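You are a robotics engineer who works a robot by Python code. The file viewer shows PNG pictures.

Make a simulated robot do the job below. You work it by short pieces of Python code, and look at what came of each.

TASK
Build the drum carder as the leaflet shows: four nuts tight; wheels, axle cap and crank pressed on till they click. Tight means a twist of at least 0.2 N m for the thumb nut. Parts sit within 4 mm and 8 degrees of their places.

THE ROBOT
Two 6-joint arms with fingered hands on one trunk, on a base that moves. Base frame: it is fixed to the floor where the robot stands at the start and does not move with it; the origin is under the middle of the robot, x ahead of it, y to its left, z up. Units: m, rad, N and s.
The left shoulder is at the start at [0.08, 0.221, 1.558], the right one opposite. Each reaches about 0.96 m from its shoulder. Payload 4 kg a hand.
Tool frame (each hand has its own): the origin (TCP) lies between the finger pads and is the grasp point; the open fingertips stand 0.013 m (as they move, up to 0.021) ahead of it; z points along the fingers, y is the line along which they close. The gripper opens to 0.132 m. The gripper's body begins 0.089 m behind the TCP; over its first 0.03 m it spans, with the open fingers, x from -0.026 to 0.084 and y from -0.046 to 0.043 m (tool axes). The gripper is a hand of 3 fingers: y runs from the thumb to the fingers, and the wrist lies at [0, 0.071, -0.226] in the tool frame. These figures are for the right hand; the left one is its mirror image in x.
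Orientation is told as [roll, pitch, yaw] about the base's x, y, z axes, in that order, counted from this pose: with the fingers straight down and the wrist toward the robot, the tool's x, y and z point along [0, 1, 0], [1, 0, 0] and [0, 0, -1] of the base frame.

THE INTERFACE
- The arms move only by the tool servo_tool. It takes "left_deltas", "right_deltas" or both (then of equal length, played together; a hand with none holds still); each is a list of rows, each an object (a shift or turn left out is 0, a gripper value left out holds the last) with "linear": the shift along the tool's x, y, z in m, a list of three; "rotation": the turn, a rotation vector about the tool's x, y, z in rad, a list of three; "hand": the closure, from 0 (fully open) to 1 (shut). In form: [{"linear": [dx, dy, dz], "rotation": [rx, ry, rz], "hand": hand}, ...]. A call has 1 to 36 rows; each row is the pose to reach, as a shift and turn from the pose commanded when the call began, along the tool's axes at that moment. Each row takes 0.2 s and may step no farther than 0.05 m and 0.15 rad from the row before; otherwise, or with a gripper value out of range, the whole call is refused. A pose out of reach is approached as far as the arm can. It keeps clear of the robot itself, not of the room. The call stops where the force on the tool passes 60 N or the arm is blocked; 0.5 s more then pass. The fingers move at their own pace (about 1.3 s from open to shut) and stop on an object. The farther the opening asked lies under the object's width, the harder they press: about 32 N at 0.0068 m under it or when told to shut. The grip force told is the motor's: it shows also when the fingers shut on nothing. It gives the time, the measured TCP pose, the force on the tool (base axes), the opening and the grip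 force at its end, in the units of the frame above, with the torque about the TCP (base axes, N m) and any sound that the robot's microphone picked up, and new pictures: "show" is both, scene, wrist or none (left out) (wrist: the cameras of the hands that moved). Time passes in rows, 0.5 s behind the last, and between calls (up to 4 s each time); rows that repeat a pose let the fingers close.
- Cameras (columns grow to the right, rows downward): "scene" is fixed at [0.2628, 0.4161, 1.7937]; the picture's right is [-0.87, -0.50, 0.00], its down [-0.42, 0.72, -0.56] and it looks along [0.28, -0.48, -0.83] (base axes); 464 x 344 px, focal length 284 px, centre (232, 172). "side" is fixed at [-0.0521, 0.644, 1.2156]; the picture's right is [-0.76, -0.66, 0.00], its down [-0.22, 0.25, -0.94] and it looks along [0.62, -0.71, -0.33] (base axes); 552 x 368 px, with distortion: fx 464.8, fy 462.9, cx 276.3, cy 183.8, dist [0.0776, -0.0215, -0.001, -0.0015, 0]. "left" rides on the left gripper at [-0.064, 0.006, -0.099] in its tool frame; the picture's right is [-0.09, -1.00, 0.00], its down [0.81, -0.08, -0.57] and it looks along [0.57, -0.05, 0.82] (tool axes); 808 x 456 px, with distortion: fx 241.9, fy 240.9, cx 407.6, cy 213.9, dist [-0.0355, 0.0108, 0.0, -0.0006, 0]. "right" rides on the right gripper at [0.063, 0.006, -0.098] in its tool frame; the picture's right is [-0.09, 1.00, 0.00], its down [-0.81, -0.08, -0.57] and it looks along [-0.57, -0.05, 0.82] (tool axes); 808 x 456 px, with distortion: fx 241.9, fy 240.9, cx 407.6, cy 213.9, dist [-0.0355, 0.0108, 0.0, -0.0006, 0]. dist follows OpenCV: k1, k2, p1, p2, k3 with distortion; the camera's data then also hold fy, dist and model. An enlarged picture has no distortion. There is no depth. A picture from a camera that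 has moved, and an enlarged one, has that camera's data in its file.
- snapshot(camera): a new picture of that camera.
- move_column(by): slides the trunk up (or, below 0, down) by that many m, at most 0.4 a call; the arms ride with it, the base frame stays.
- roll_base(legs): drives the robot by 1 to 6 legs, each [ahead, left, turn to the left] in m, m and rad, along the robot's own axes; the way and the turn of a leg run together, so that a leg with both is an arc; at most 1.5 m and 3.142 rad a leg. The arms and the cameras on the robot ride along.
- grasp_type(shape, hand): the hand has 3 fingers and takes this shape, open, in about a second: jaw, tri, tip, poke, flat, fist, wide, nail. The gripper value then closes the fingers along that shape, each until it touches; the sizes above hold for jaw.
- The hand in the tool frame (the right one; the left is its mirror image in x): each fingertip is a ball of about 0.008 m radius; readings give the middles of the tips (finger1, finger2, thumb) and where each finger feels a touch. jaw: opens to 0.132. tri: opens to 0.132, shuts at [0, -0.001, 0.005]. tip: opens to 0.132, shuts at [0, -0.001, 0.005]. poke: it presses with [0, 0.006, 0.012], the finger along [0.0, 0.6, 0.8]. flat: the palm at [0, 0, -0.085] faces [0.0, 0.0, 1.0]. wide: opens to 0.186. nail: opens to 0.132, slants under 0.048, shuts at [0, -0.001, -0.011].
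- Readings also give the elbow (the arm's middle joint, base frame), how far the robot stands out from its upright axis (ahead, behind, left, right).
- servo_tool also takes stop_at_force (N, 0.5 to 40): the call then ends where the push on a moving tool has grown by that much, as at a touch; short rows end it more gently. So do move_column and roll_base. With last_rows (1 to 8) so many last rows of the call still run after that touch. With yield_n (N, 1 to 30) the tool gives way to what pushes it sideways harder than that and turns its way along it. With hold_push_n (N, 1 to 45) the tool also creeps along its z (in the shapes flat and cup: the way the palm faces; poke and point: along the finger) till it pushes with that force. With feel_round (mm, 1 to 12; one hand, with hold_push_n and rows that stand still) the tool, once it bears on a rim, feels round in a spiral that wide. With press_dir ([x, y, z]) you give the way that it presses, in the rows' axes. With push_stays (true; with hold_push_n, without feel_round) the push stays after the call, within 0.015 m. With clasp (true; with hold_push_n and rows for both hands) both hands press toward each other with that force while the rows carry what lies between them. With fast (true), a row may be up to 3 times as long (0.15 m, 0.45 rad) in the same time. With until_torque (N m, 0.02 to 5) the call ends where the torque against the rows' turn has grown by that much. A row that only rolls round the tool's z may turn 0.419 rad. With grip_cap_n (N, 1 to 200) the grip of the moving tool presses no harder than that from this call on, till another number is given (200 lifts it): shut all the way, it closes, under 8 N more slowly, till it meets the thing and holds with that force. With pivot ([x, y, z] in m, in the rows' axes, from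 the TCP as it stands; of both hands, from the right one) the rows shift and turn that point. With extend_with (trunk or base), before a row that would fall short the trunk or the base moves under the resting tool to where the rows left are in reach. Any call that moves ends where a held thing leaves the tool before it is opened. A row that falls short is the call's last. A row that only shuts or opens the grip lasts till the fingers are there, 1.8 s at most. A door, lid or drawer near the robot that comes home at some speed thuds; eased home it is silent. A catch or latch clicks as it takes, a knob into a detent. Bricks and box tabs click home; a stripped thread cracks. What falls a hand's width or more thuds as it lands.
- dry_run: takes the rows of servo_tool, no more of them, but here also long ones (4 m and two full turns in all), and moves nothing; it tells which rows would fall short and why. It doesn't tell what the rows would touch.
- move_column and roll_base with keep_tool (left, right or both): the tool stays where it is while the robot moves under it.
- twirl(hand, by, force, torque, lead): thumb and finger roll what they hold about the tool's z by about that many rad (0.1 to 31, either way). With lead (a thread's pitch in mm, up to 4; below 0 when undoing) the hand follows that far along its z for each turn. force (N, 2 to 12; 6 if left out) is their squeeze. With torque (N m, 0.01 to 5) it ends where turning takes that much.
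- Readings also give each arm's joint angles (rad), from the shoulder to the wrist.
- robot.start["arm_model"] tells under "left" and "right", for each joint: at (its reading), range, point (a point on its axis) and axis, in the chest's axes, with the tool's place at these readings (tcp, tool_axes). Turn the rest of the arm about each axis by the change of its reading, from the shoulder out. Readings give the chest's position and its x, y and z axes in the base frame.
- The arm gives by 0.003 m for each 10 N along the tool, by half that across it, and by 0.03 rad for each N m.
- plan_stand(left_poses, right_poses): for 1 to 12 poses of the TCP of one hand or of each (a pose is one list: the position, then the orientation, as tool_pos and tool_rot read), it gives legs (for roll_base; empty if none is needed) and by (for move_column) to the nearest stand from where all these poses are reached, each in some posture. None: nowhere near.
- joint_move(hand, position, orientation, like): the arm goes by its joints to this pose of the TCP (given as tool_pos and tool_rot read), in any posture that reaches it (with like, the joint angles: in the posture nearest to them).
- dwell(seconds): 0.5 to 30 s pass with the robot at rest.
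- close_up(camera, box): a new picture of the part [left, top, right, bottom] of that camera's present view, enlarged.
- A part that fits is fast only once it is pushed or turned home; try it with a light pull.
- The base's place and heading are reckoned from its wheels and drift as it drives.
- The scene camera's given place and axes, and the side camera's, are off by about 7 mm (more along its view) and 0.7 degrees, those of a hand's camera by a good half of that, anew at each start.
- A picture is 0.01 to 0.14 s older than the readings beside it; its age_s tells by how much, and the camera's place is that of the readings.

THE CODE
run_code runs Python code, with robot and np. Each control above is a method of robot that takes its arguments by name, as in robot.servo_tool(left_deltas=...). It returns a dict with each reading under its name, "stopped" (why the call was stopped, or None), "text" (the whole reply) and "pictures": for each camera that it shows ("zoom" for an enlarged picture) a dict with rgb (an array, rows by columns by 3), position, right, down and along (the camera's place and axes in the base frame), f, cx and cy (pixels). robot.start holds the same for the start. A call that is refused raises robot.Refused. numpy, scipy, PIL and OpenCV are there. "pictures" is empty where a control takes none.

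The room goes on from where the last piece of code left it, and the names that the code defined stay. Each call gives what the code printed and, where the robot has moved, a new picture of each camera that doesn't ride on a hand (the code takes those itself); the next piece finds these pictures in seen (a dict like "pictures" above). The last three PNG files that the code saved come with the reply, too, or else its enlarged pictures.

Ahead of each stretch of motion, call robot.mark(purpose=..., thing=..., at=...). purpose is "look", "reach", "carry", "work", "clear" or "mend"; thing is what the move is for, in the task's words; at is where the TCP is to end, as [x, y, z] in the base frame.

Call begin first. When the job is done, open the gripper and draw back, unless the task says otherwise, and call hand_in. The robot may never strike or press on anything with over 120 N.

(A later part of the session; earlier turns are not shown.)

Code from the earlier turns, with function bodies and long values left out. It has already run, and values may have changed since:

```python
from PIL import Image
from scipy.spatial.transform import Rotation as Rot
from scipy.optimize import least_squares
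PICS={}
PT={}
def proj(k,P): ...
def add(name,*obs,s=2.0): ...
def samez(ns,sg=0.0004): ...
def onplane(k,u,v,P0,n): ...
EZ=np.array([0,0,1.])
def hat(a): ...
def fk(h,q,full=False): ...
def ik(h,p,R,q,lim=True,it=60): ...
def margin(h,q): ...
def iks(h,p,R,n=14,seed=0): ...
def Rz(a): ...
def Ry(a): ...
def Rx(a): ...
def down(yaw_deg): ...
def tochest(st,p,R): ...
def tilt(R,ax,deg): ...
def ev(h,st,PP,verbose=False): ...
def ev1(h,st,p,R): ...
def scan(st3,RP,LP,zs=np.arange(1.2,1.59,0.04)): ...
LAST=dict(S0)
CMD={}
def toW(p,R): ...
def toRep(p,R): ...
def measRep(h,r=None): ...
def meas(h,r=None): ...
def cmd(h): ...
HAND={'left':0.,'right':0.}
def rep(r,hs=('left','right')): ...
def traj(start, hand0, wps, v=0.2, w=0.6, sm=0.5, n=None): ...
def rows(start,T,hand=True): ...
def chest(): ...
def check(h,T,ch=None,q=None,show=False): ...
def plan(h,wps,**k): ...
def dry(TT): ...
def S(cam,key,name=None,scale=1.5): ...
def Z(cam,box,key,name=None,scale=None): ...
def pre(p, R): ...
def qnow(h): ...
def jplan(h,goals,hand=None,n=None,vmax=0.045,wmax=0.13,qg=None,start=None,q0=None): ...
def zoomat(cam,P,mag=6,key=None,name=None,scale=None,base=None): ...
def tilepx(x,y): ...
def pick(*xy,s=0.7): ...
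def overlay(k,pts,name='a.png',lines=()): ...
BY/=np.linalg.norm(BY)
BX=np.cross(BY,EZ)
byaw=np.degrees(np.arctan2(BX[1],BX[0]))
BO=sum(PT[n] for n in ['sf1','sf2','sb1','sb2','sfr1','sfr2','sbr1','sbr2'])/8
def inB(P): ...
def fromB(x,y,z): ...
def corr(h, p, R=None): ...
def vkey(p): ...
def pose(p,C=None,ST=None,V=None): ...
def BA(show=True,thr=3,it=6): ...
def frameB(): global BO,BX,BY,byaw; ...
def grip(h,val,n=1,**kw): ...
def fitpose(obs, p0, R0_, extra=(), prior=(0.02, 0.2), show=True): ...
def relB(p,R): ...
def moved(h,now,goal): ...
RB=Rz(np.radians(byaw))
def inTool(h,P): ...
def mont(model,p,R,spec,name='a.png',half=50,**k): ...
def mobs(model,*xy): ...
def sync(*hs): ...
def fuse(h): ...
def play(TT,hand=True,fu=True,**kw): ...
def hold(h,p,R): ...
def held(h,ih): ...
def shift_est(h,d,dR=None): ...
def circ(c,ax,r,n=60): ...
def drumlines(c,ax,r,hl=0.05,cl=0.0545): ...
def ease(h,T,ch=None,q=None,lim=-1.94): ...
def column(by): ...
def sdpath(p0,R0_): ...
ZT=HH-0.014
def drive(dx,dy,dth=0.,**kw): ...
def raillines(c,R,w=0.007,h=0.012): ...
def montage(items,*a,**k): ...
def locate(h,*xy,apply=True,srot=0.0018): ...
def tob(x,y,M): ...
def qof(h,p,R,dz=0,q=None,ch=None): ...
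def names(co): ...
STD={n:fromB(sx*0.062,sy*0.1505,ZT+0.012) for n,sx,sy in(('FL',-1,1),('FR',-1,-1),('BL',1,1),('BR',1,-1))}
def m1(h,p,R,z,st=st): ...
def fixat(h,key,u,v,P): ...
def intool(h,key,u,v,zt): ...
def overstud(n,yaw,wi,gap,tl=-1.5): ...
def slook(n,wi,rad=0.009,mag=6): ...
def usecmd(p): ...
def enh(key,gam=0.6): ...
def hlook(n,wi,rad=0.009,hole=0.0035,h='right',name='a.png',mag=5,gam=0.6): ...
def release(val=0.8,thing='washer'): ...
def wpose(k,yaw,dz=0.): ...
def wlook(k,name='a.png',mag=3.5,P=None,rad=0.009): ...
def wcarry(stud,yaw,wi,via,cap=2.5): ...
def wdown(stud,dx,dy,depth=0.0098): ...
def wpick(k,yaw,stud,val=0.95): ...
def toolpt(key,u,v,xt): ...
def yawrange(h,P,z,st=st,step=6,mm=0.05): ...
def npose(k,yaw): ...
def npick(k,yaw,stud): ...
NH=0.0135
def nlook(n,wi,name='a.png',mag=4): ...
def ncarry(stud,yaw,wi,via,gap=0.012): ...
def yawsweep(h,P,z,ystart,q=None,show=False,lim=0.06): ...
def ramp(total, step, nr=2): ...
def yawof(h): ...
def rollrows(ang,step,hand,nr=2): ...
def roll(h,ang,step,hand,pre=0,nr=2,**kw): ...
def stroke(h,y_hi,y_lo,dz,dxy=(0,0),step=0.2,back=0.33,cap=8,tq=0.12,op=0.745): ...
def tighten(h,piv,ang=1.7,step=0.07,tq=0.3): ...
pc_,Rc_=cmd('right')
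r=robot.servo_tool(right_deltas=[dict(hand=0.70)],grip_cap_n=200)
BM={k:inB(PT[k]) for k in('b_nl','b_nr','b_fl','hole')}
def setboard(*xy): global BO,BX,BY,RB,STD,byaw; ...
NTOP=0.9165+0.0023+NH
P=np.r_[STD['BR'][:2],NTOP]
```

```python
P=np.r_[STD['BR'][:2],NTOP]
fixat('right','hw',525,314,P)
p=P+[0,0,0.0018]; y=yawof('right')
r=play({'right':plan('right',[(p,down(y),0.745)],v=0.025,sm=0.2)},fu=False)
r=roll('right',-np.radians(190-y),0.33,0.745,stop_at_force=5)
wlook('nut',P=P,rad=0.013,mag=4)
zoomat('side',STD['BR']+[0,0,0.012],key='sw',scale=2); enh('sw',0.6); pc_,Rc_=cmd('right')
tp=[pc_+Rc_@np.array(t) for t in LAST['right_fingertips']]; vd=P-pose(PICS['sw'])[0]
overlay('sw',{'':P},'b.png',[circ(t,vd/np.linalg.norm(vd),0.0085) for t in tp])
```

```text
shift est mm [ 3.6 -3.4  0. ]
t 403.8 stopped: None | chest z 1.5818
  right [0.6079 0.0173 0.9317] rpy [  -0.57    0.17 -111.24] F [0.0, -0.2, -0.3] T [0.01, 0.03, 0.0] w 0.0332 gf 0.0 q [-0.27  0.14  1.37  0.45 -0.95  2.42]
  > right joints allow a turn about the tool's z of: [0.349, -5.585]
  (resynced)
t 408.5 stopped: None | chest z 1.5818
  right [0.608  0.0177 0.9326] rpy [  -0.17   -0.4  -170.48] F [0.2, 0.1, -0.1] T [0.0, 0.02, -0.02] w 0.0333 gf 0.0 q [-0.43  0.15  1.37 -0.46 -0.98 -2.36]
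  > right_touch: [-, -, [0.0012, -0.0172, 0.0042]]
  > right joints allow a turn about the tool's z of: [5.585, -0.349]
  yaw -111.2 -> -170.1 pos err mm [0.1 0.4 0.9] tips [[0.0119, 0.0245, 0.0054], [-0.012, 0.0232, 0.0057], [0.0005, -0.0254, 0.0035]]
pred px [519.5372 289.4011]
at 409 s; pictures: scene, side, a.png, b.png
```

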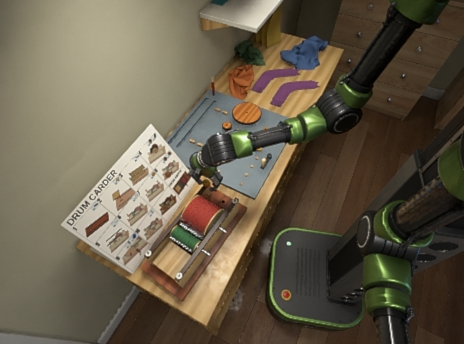

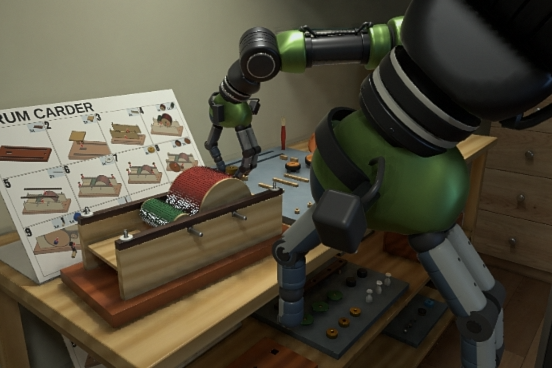

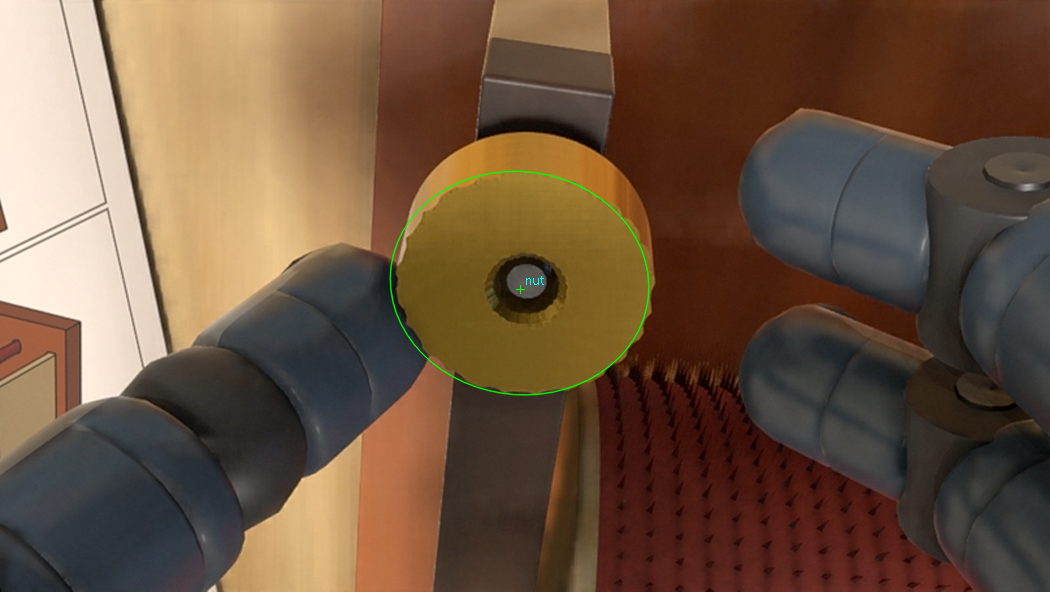

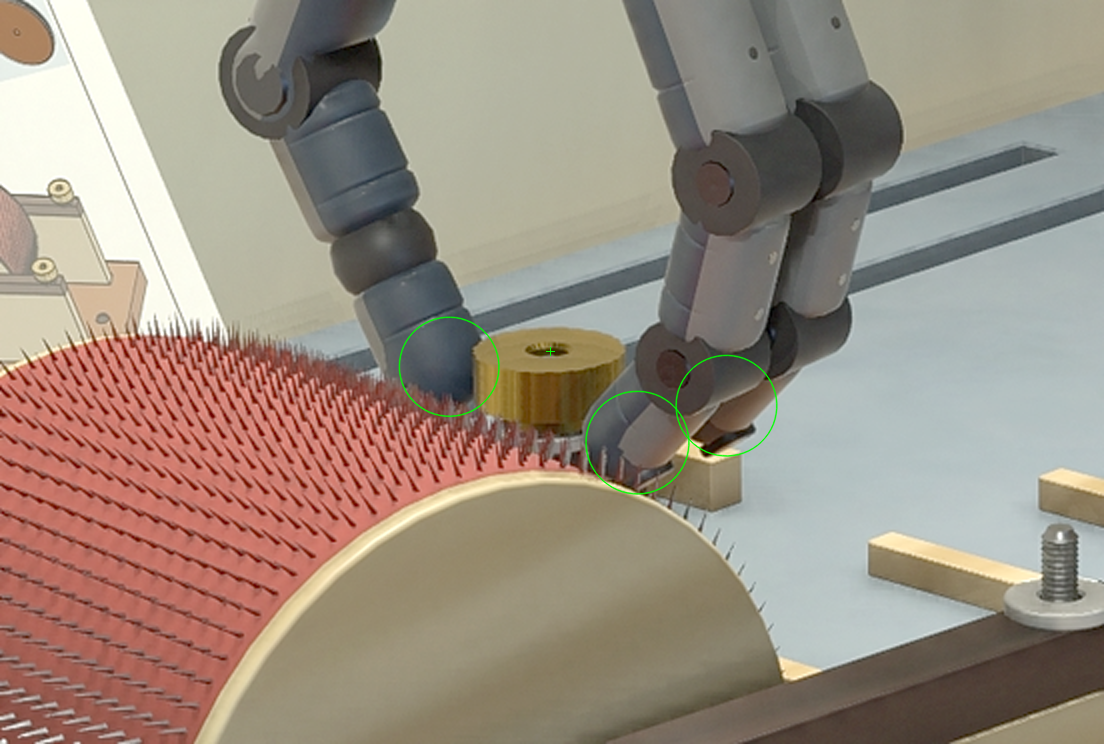

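```python
fixat('right','hw',526,289,P)
p=P+[0,0,0.0018]
r=play({'right':plan('right',[(p,down(190),0.745)],v=0.02,sm=0.2)},fu=False)
wlook('nut',P=P,rad=0.013,mag=4)
def sidelook(P,h='right',name='b.png',cam='side'):
    zoomat(cam,P,key='sw',scale=2); enh('sw',0.6); pc,Rc=cmd(h)
    tp=[pc+Rc@np.array(t) for t in LAST[h+'_fingertips']]; vd=P-pose(PICS['sw'])[0]
    overlay('sw',{'':P},name,[circ(t,vd/np.linalg.norm(vd),0.0085) for t in tp]); print('side pred',proj('sw',P).round(1))
sidelook(P)
```

```text
shift est mm [0.6 0.1 0. ]
t 409.7 stopped: None | chest z 1.5818
  right [0.6146 0.0135 0.9337] rpy [   0.06    0.11 -170.31] F [0.2, -0.4, -0.4] T [0.01, -0.04, 0.02] w 0.0333 gf 0.1 q [-0.42  0.15  1.37 -0.47 -0.97 -2.37]
  > right joints allow a turn about the tool's z of: [5.585, -0.349]
pred px [531.323  303.4591]
side pred [549.9 375.1]
at 410 s; pictures: scene, side, a.png, b.png
```

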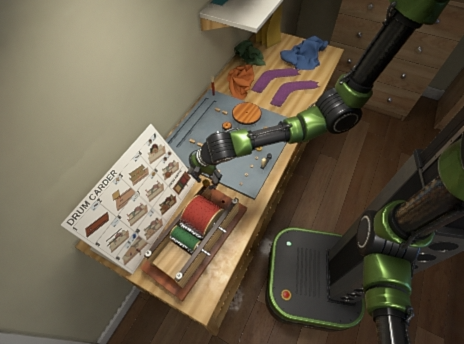

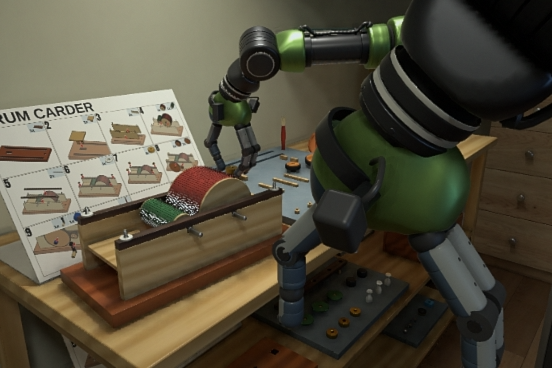

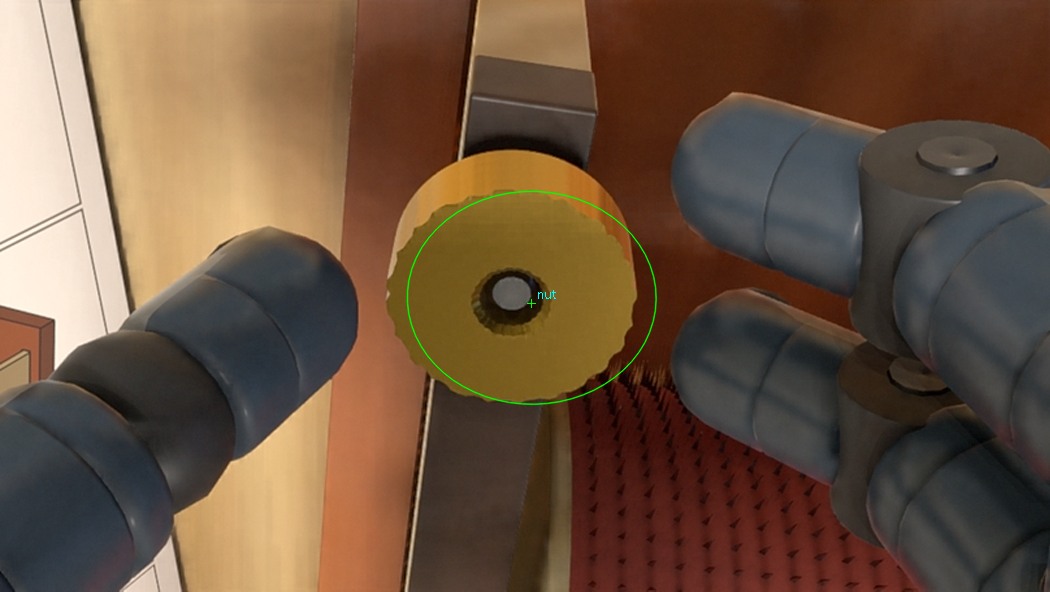

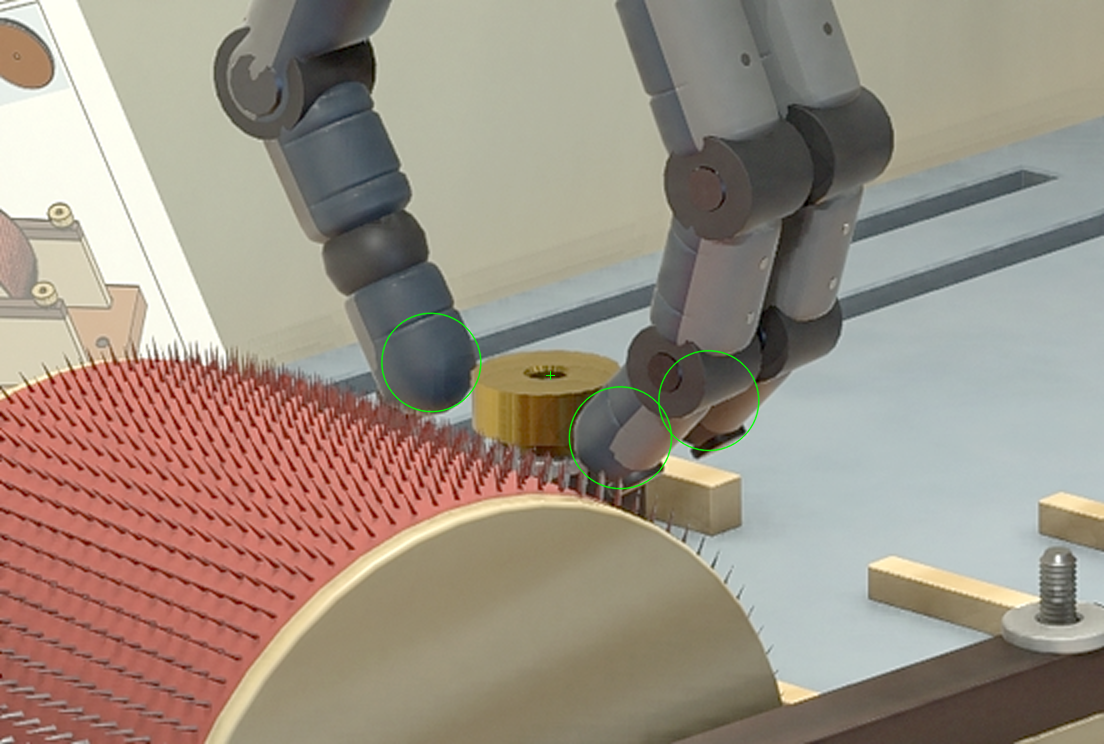

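```python
fixat('right','hw',511,301,P)
robot.mark(purpose='work',thing='thumb nut',at=[float(x) for x in P])
r=play({'right':plan('right',[(P+[0,0,0.001],down(190),0.745)],v=0.02,sm=0.2)},fu=False)
r=robot.twirl(hand='right',by=2.0,force=12,torque=0.3,lead=1.0); rep(r,['right']); TXT=r['text']
CMD['right']=(CMD['right'][0],measRep('right')[1]); HAND['right']=1-LAST['right_grip_width']/0.132
wlook('nut',P=P,rad=0.013,mag=4); sidelook(P)
```

```text
shift est mm [-2.1  0.1  0. ]
t 410.6 stopped: None | chest z 1.5818
  right [0.6165 0.0145 0.9326] rpy [   0.06    0.11 -170.31] F [0.1, -0.3, 0.2] T [0.03, 0.0, -0.01] w 0.0333 gf 0.0 q [-0.42  0.16  1.36 -0.47 -0.96 -2.37]
  > right joints allow a turn about the tool's z of: [5.585, -0.349]
t 420.6 stopped: None | chest z 1.5813
  right [0.6071 0.0089 0.9337] rpy [ 0.    0.06 75.31] F [0.2, 0.4, 0.0] T [-0.01, -0.03, 0.03] w 0.028 gf 0.1 q [-0.41  0.52  0.82 -0.36 -1.94 -0.57]
  > left_mean force: [-0.12, 0.26, 0.04]
  > right_mean force: [-0.78, 1.41, -0.08]
  > fingers rolled: 2.007
  > strokes: 2
pred px [463.6233 255.7265]
side pred [549.9 375.1]
at 421 s; pictures: scene, side, a.png, b.png
```

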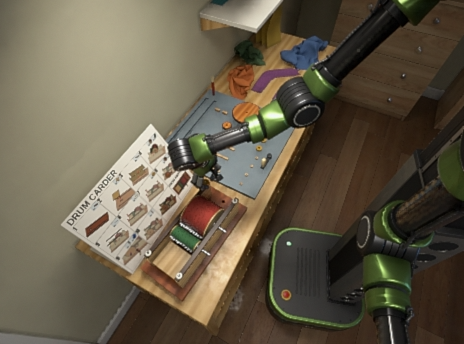

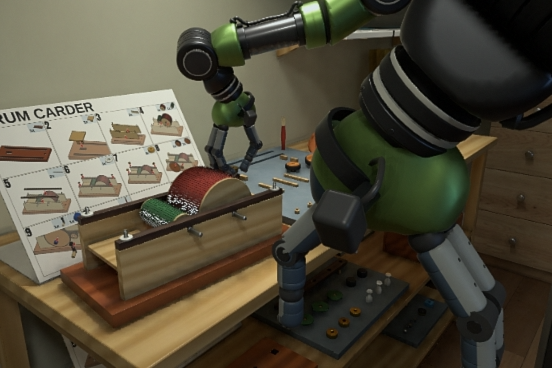

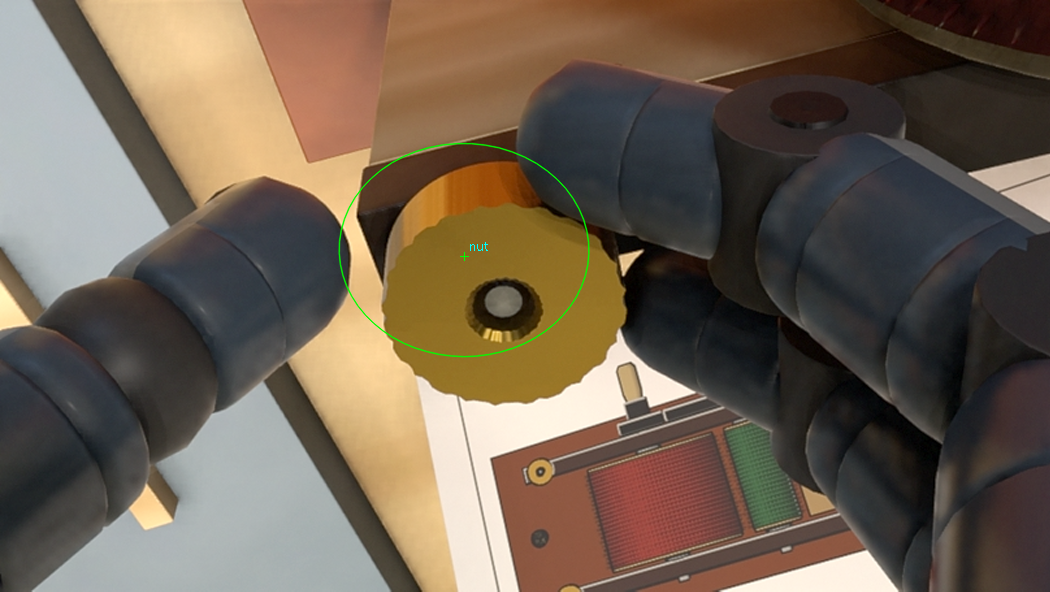

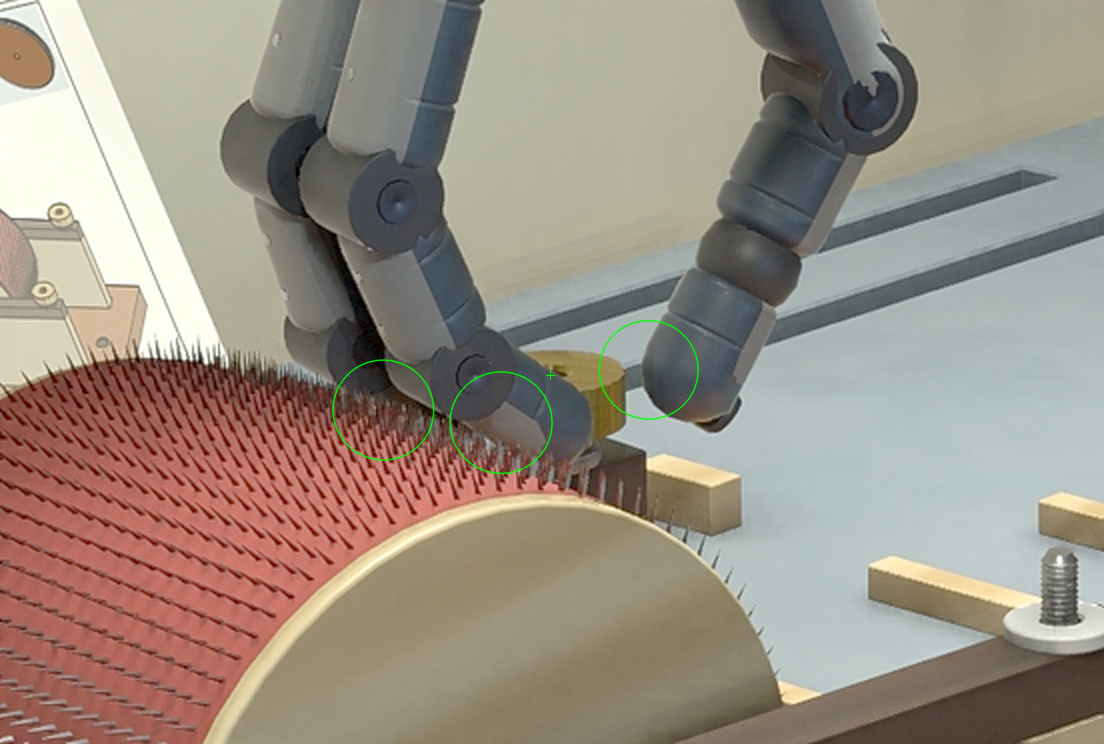

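```python
print([l for l in TXT.split('\n') if not l.startswith(('left_','right_','chest','trunk','robot','stands'))])
robot.mark(purpose='mend',thing='thumb nut',at=[float(x) for x in P+[0,0,0.018]])
r=robot.servo_tool(right_deltas=[dict(linear=[0,0,-d],hand=0.76) for d in(0.004,0.011,0.018)]); rep(r,['right']); HAND['right']=0.76; sync('right')
wlook('nut',P=P,rad=0.013,mag=4)
```

```text
['time_s: 420.6', 'fingers rolled: 2.007', 'strokes: 2']
t 421.6 stopped: None | chest z 1.5813
  right [0.608  0.0075 0.9512] rpy [ 0.    0.06 75.31] F [0.2, -0.3, 0.0] T [-0.03, 0.01, 0.03] w 0.0313 gf 0.0 q [-0.41  0.5   0.92 -0.37 -2.   -0.6 ]
  > right joints allow a turn about the tool's z of: [0.0, -2.443]
pred px [531.5828 302.5844]
at 422 s; pictures: scene, side, a.png
```

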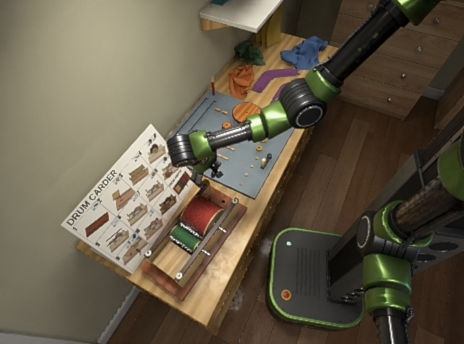

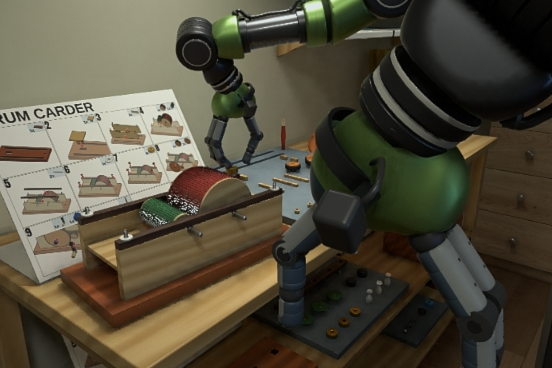

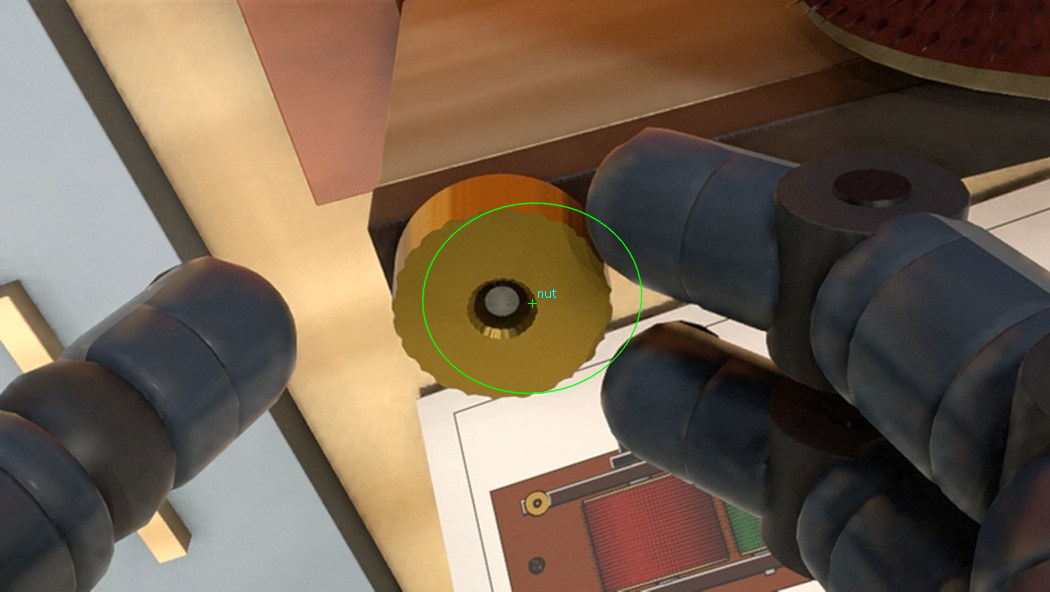

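```python
T=plan('right',[(P+[0,0,0.019],down(135),0.745),(P+[0,0,0.019],down(195),0.745)],v=0.05,w=0.72,sm=0.3); T=ease('right',T,lim=-1.99); check('right',T)
r=play({'right':T})
wlook('nut',P=P,rad=0.013,mag=4); sidelook(P)
```

```text
check right 16 rows; margin(row,joint) (np.float64(0.066), 1, 4) max dq 0.16 ik err 0.0 q end [-0.39  0.14  1.42 -0.38 -0.97 -2.53]
t 425.4 stopped: None | chest z 1.5813
  right [0.6166 0.0141 0.9518] rpy [   0.11   -0.11 -165.27] F [0.5, -0.3, 0.2] T [0.04, 0.0, -0.02] w 0.032 gf 0.1 q [-0.4   0.14  1.43 -0.39 -0.98 -2.52]
  > right joints allow a turn about the tool's z of: [2.269, -0.349]
pred px [518.1078 294.1013]
side pred [549.9 375.1]
at 425 s; pictures: scene, side, a.png, b.png
```

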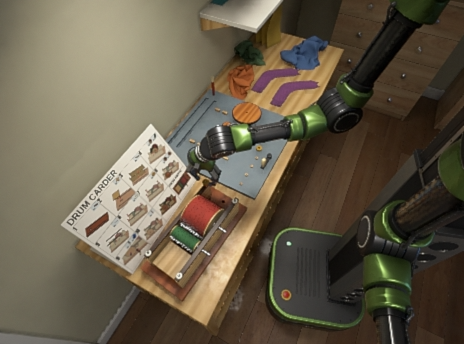

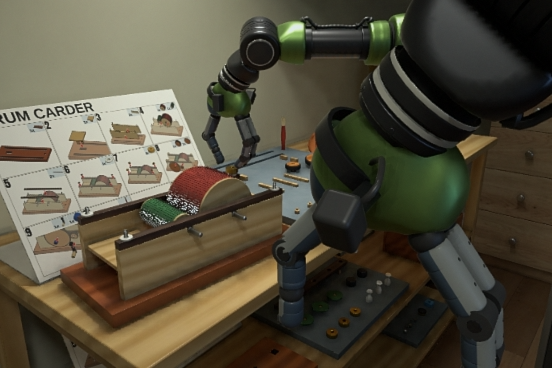

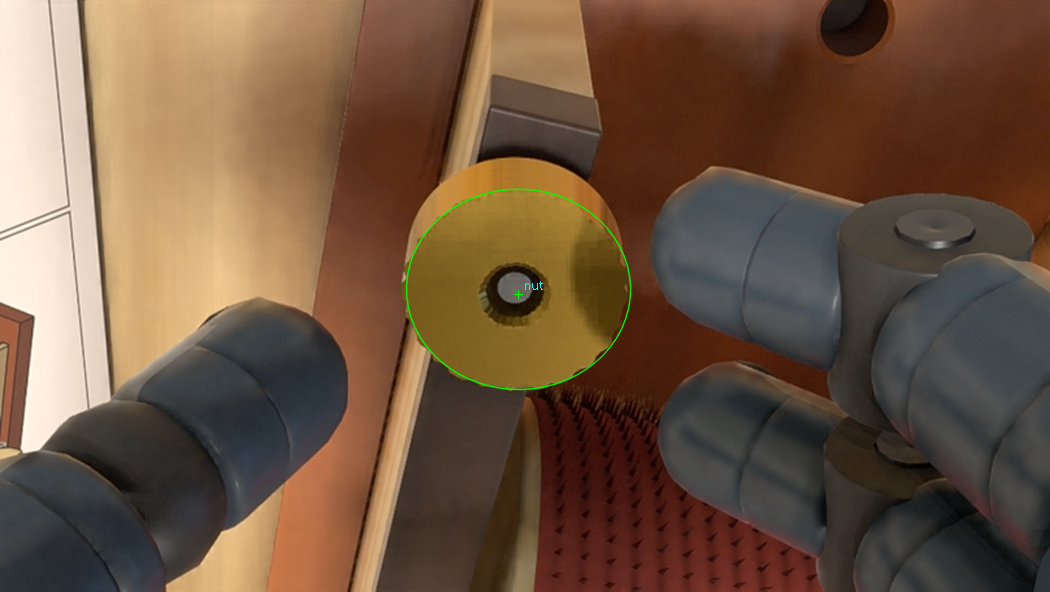

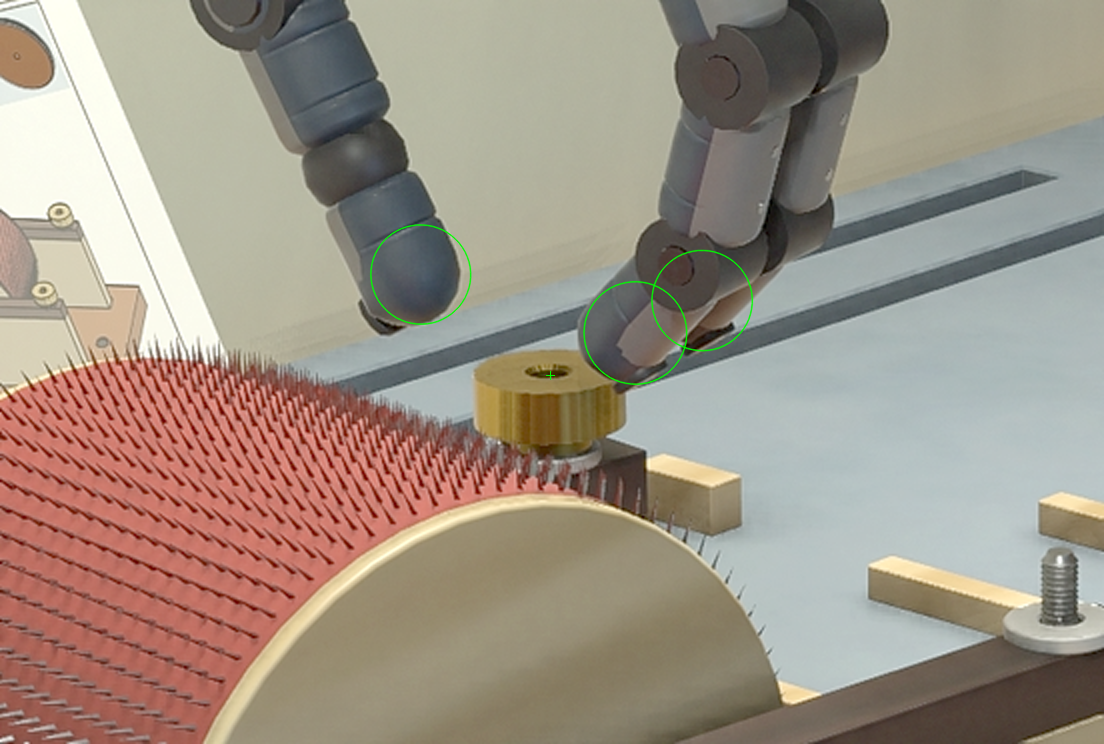

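```python
fixat('right','hw',515,295,P)
robot.mark(purpose='work',thing='thumb nut',at=[float(x) for x in P])
R=down(195); p=P-R@np.array([0.0008,-0.0005,0.0008])
r=play({'right':plan('right',[(p,R,0.75)],v=0.03,sm=0.2)},fu=False)
r=play({'right':[(p,R,1.0),(p,R,1.0)]},fu=False,grip_cap_n=200); print(LAST['right_fingertips'])
def unwrap(P,key,h='right',r0=0.0105,r1=0.015):
    z=zoomat(h,P,mag=6,key=key,scale=1); usecmd(z); return z
ims=[unwrap(P,'n0')['rgb']]
for i in range(3):
    r=roll('right',0.12,0.06,1.0,nr=0); ims.append(unwrap(P,'n%d'%(i+1))['rgb'])
ims=[np.asarray(i).astype(np.uint8)[:,154:654] for i in ims]
Image.fromarray(np.vstack([np.hstack(ims[:2]),np.hstack(ims[2:])])).save('a.png')
```

```text
shift est mm [-0.3 -0.2  0. ]
t 426.7 stopped: None | chest z 1.5813
  right [0.6156 0.0146 0.9326] rpy [   0.11   -0.11 -165.27] F [-0.5, 0.3, -1.1] T [0.0, -0.01, 0.01] w 0.032 gf 0.1 q [-0.4   0.15  1.37 -0.4  -0.92 -2.48]
  > right joints allow a turn about the tool's z of: [5.76, -0.349]
t 428.1 stopped: None | chest z 1.5812
  right [0.6161 0.0146 0.9344] rpy [   0.11   -0.11 -165.27] F [0.4, 1.1, 0.0] T [-0.01, -0.02, 0.03] w 0.0172 gf 22.3 q [-0.4   0.15  1.37 -0.4  -0.92 -2.49]
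  > left_mean force: [-0.1, -0.03, 0.1]
  > right_mean force: [0.53, 0.31, 0.2]
  > right_touch: [[0.0074, 0.0125, 0.0049], [-0.0081, 0.0106, 0.0053], [0.0011, -0.0111, 0.0036]]
  > right joints allow a turn about the tool's z of: [5.76, -0.349]
[[0.0126, 0.0168, 0.0043], [-0.0115, 0.0146, 0.0043], [-0.0002, -0.0155, 0.004]]
t 429.1 stopped: None | chest z 1.5813
  right [0.6159 0.0148 0.9342] rpy [   0.11    0.06 -171.46] F [0.5, 1.4, 0.5] T [-0.02, 0.06, 0.16] w 0.0176 gf 31.8 q [-0.42  0.16  1.35 -0.48 -0.97 -2.34]
  > right_touch: [[0.009, 0.0128, 0.0052], [-0.008, 0.0112, 0.0046], [0.001, -0.0102, 0.0025]]
  > right joints allow a turn about the tool's z of: [5.585, -0.349]
  yaw -165.0 -> -171.9 pos err mm [0.3 1.2 1.1] tips [[0.0126, 0.0168, 0.0043], [-0.0126, 0.0137, 0.0045], [0.0, -0.016, 0.0031]]
t 430.0 stopped: None | chest z 1.5813
  right [0.6159 0.0142 0.9342] rpy [  -0.17    0.17 -178.33] F [0.8, 1.1, -0.5] T [-0.02, 0.04, 0.29] w 0.0176 gf 31.7 q [-0.44  0.17  1.33 -0.55 -1.03 -2.2 ]
  > right_touch: [[0.0096, 0.0136, 0.0051], [-0.0085, 0.0117, 0.0048], [0.0001, -0.01, 0.0027]]
  > right joints allow a turn about the tool's z of: [5.411, -0.524]
  yaw -171.9 -> -178.8 pos err mm [0.3 0.6 1.1] tips [[0.0126, 0.0168, 0.0043], [-0.0114, 0.0151, 0.0053], [0.0, -0.016, 0.0031]]
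t 431.4 stopped: None | chest z 1.5812
  right [0.616  0.0145 0.9345] rpy [  0.17  -0.06 174.78] F [1.1, -0.8, -0.6] T [0.02, 0.02, 0.23] w 0.0179 gf 31.7 q [-0.45  0.19  1.31 -0.6  -1.1  -2.08]
  > right_touch: [[0.0089, 0.0143, 0.0046], [-0.008, 0.0103, 0.0043], [0.0007, -0.01, 0.0026]]
  > right joints allow a turn about the tool's z of: [5.411, -0.698]
  yaw -178.8 -> 174.4 pos err mm [0.4 0.9 1.4] tips [[0.0126, 0.0168, 0.0043], [-0.012, 0.0141, 0.0044], [0.0, -0.016, 0.0031]]
at 431 s; pictures: scene, side, a.png
```

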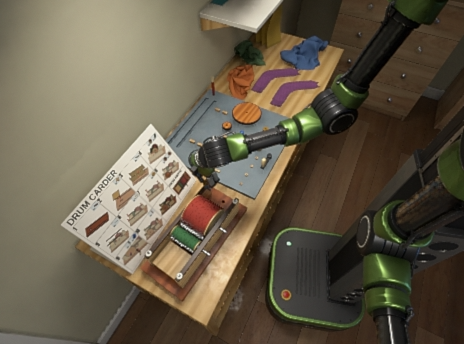

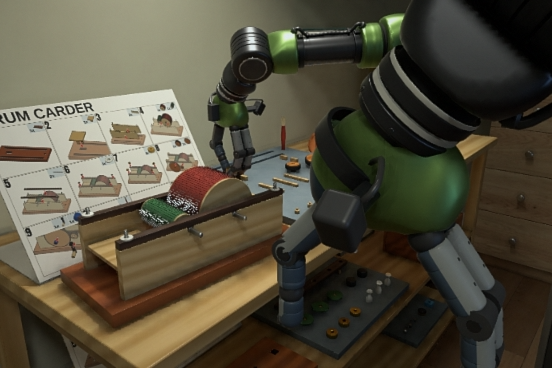

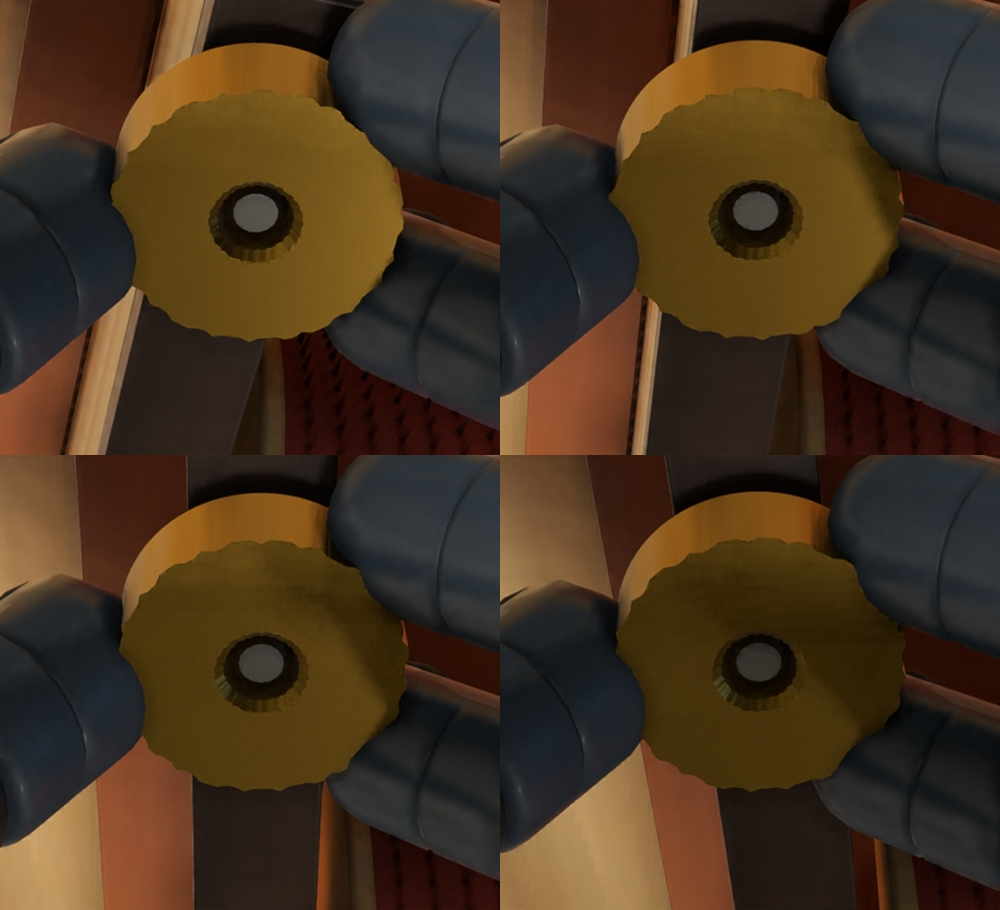

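```python
from scipy.ndimage import map_coordinates,gaussian_filter
def phase(key,P,N=None,show=False):
    p=PICS[key]; im=np.asarray(p['rgb']).astype(float); s=p['scale']
    yel=gaussian_filter((im[...,1]-im[...,2])/(im.sum(2)+20),0.8)
    o,R=pose(p); c=np.array(P,float); a0=np.arctan2(*(c-o)[[1,0]])
    rr=np.linspace(0.0095,0.0165,141)
    for it in range(3):
        an=a0+np.radians(np.linspace(-52,40,185)); out=[]
        for a in an:
            q=np.array([proj(p,c+r*np.array([np.cos(a),np.sin(a),0])) for r in rr[[0,-1]]])/s; q=np.linspace(q[0],q[1],len(rr))
            v=map_coordinates(yel,[q[:,1],q[:,0]],order=1,mode='nearest'); g=-np.gradient(gaussian_filter(v,2)); out.append(rr[g.argmax()])
        out=np.array(out); A=np.c_[np.cos(an),np.sin(an)]; d=np.linalg.lstsq(A,out-0.01285,rcond=None)[0]; c[:2]+=d
    res=out-0.01285-A@d; best={}
    for n in([N] if N else range(16,33)):
        z=np.mean(np.clip(res,-4e-4,4e-4)*np.exp(1j*n*an)); best[n]=z
    n=max(best,key=lambda k:abs(best[k])); return n,round(np.degrees(np.angle(best[n]))/n,2),round(abs(best[n])*2000,2),((c-P)[:2]*1000).round(1)
for k in('n0','n1','n2','n3'): print(k,phase(k,P),phase(k,P,24))
```

```text
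n0 (23, np.float64(3.65), np.float64(0.17), array([-1.1,  0.9])) (24, np.float64(7.46), np.float64(0.15), array([-1.1,  0.9]))
n1 (24, np.float64(6.54), np.float64(0.16), array([-1.3,  0.7])) (24, np.float64(6.54), np.float64(0.16), array([-1.3,  0.7]))
n2 (24, np.float64(4.24), np.float64(0.15), array([-1.3,  1.1])) (24, np.float64(4.24), np.float64(0.15), array([-1.3,  1.1]))
n3 (23, np.float64(-0.31), np.float64(0.16), array([-1.2,  0.4])) (24, np.float64(2.84), np.float64(0.15), array([-1.2,  0.4]))
at 431 s; pictures: none, as the robot has not moved
```

```python
r=roll('right',0.22,0.11,1.0,nr=0); unwrap(P,'n4'); print(phase('n4',P,24))
print([l for l in r['text'].split('\n') if 'sound' in l or 'crack' in l or 'click' in l])
Image.fromarray(np.asarray(PICS['n4']['rgb']).astype(np.uint8)).save('a.png')
```

```text
t 432.4 stopped: None | chest z 1.5812
  right [0.6169 0.016  0.9323] rpy [  0.11   0.06 162.  ] F [0.9, 1.6, -0.9] T [0.01, -0.02, 0.19] w 0.0175 gf 32.1 q [-0.47  0.23  1.25 -0.67 -1.24 -1.85]
  > right_touch: [[0.0094, 0.0139, 0.005], [-0.0062, 0.0084, 0.0027], [0.0008, -0.0095, 0.0026]]
  > right joints allow a turn about the tool's z of: [5.061, -0.873]
  yaw 174.4 -> 161.8 pos err mm [ 1.3  2.4 -0.8] tips [[0.0121, 0.019, 0.0053], [-0.0127, 0.011, 0.003], [0.0, -0.016, 0.0031]]
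(24, np.float64(-1.23), np.float64(0.11), array([-1.3, -2. ]))
[]
at 432 s; pictures: scene, side, a.png
```

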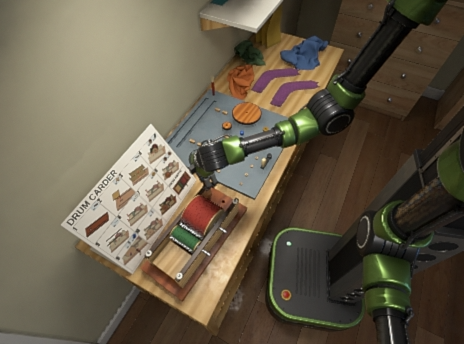

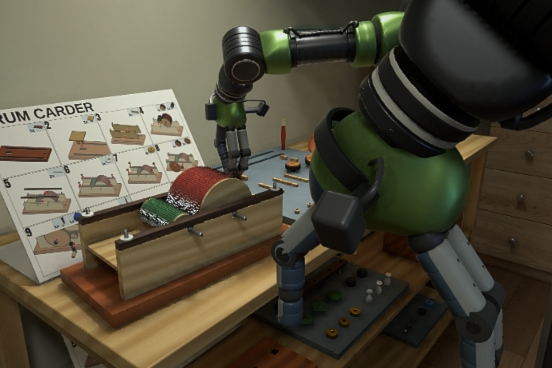

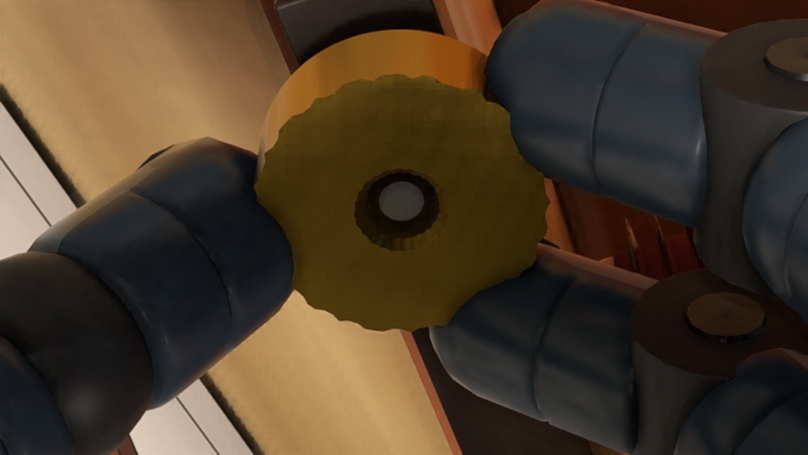

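```python
for i in range(2):
    r=robot.dwell(seconds=0.5); print(r['time_s'],r['right_force'],r['right_torque'],r.get('right_mean force'),r['right_fingertips'])
unwrap(P,'n5'); print(phase('n5',P,24))
```

```text
432.9 [0.9, 2.2, 0.2] [0.01, 0.04, 0.18] [1.24, 2.13, -0.38] [[0.0121, 0.019, 0.0053], [-0.0127, 0.011, 0.003], [0.0, -0.016, 0.0031]]
433.4 [0.1, 2.4, 0.6] [0.01, 0.05, 0.15] [1.25, 2.44, -0.52] [[0.0121, 0.019, 0.0053], [-0.0122, 0.0122, 0.0043], [0.0, -0.016, 0.0031]]
(24, np.float64(-1.2), np.float64(0.11), array([-1.4, -2.1]))
at 433 s; pictures: scene, side, 1189_zoom.png
```

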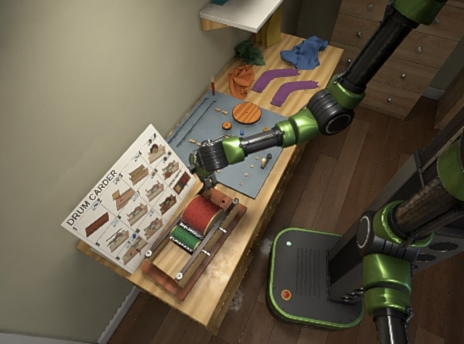

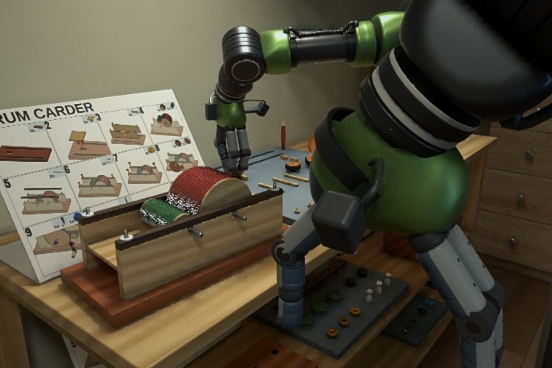

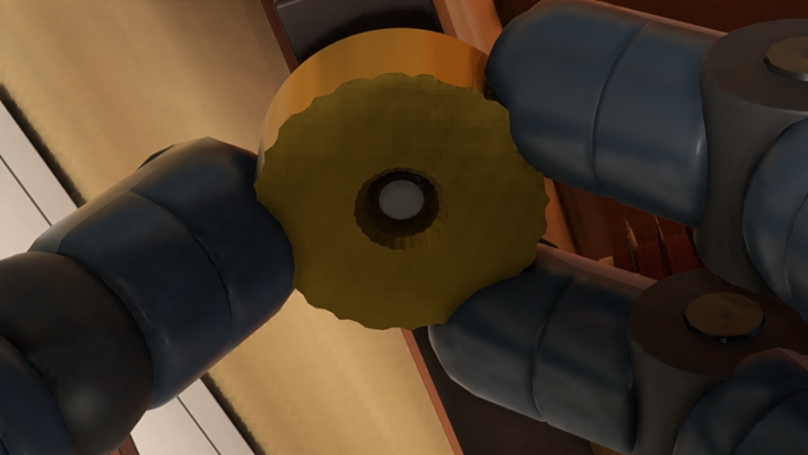

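```python
c=intool('right','n5',397,208,0.001); print(c)
pc_,Rc_=cmd('right'); p=pc_+Rc_@np.array([c[0]-0.0004,c[1]+0.0005,0])
r=play({'right':[(pc_,Rc_,0.76)]+traj((pc_,Rc_),0.76,[(p,Rc_,0.76)],v=0.015,sm=0.2)},fu=False)
P=p+Rc_@np.array([0.0004,-0.0005,0.001])
wlook('nut',P=P,rad=0.013,mag=4)
```

```text
[0.0027 0.     0.001 ]
t 435.9 stopped: None | chest z 1.5813
  right [0.6142 0.0113 0.9334] rpy [  0.17   0.06 161.72] F [-0.6, 0.4, -0.6] T [-0.01, -0.01, -0.04] w 0.0327 gf 0.0 q [-0.46  0.22  1.26 -0.67 -1.24 -1.85]
  > right joints allow a turn about the tool's z of: [5.061, -0.873]
pred px [521.0408 294.3936]
at 436 s; pictures: scene, side, a.png
```

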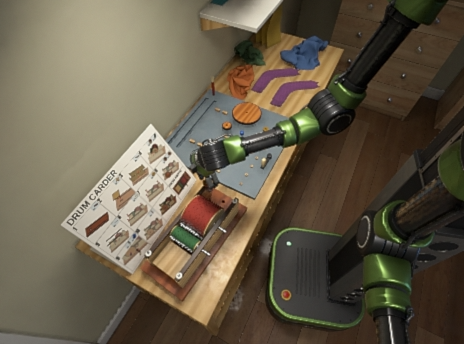

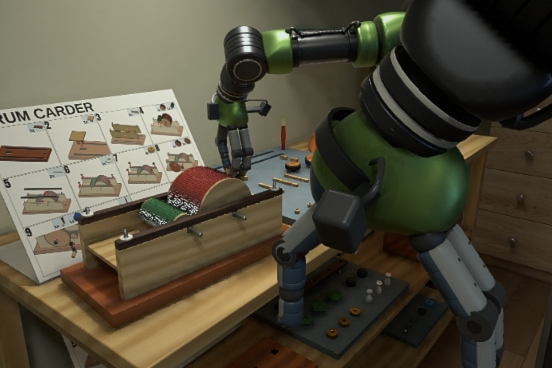

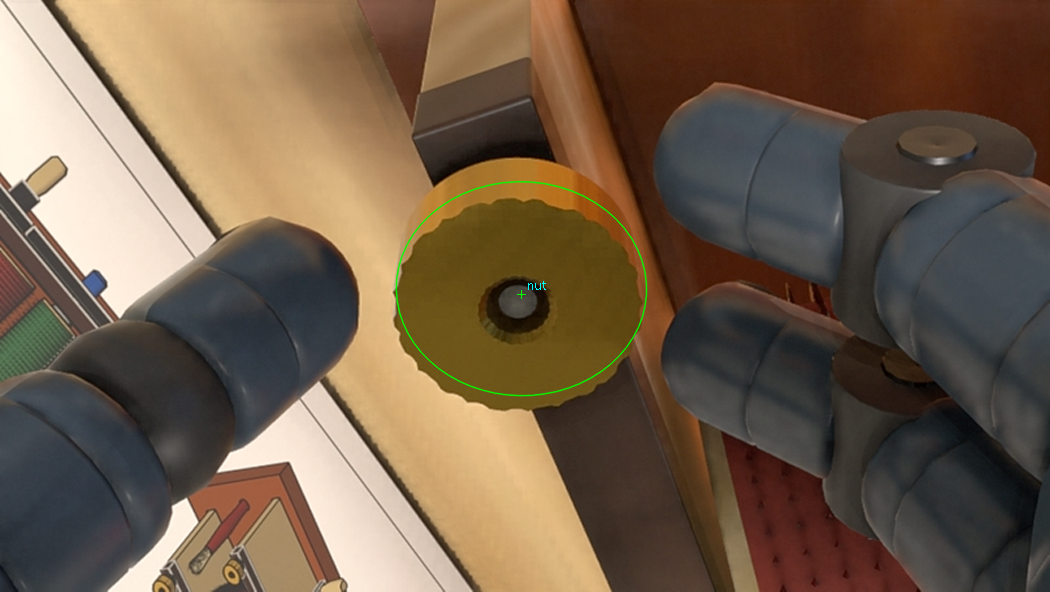

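```python
def recentre(h,u,v,want=(0.0004,-0.0005),zt=0.001):
    c=intool(h,'hw',u,v,zt); pc,Rc=cmd(h); p=pc+Rc@np.array([c[0]-want[0],c[1]-want[1],0]); print('nut in tool',(c*1000).round(1)); return p,Rc
p,R=recentre('right',518,311)
r=play({'right':[(p,R,0.76),(p,R,0.76),(p,R,1.0),(p,R,1.0),(p,R,1.0),(p,R,1.0)]},fu=False)
P=p+R@np.array([0.0004,-0.0005,0.001]); unwrap(P,'n6'); print(phase('n6',P,24))
r=roll('right',0.36,0.06,1.0,nr=0,until_torque=0.3); unwrap(P,'n7'); print(phase('n7',P,24))
ims=[np.asarray(PICS[k]['rgb']).astype(np.uint8)[:,154:654] for k in('n6','n7')]; Image.fromarray(np.hstack(ims)).save('a.png')
```

```text
nut in tool [-1.6 -1.   1. ]
t 438.7 stopped: None | chest z 1.5812
  right [0.616  0.0134 0.9331] rpy [  0.17  -0.06 161.72] F [-0.3, 1.7, -0.2] T [-0.01, 0.05, 0.01] w 0.02 gf 22.1 q [-0.46  0.23  1.25 -0.67 -1.24 -1.85]
  > left_mean force: [0.15, 0.06, -0.07]
  > right_mean force: [-0.01, 0.32, -0.03]
  > right_touch: [[0.0084, 0.012, 0.0047], [-0.008, 0.0103, 0.0038], [-0.0004, -0.0116, 0.0036]]
  > right joints allow a turn about the tool's z of: [5.061, -0.873]
(24, np.float64(-3.19), np.float64(0.17), array([ 0.3, -0. ]))
t 441.3 stopped: None | chest z 1.5811
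  right [0.6169 0.0173 0.9328] rpy [ -0.23  -0.23 141.38] F [1.7, 5.5, 0.1] T [0.04, 0.09, 0.11] w 0.0194 gf 32.7 q [-0.48  0.3   1.16 -0.7  -1.44 -1.54]
  > right_touch: [[0.0104, 0.0142, 0.0045], [-0.0068, 0.0062, 0.0023], [0.0017, -0.0114, 0.0021]]
  > right joints allow a turn about the tool's z of: [4.712, -1.222]
  yaw 161.8 -> 141.1 pos err mm [ 1.4  4.  -0.3] tips [[0.0121, 0.0178, 0.0049], [-0.0114, 0.0062, 0.0026], [-0.0001, -0.0159, 0.002]]
(24, np.float64(-2.92), np.float64(0.03), array([-2.7,  1.5]))
at 441 s; pictures: scene, side, a.png
```

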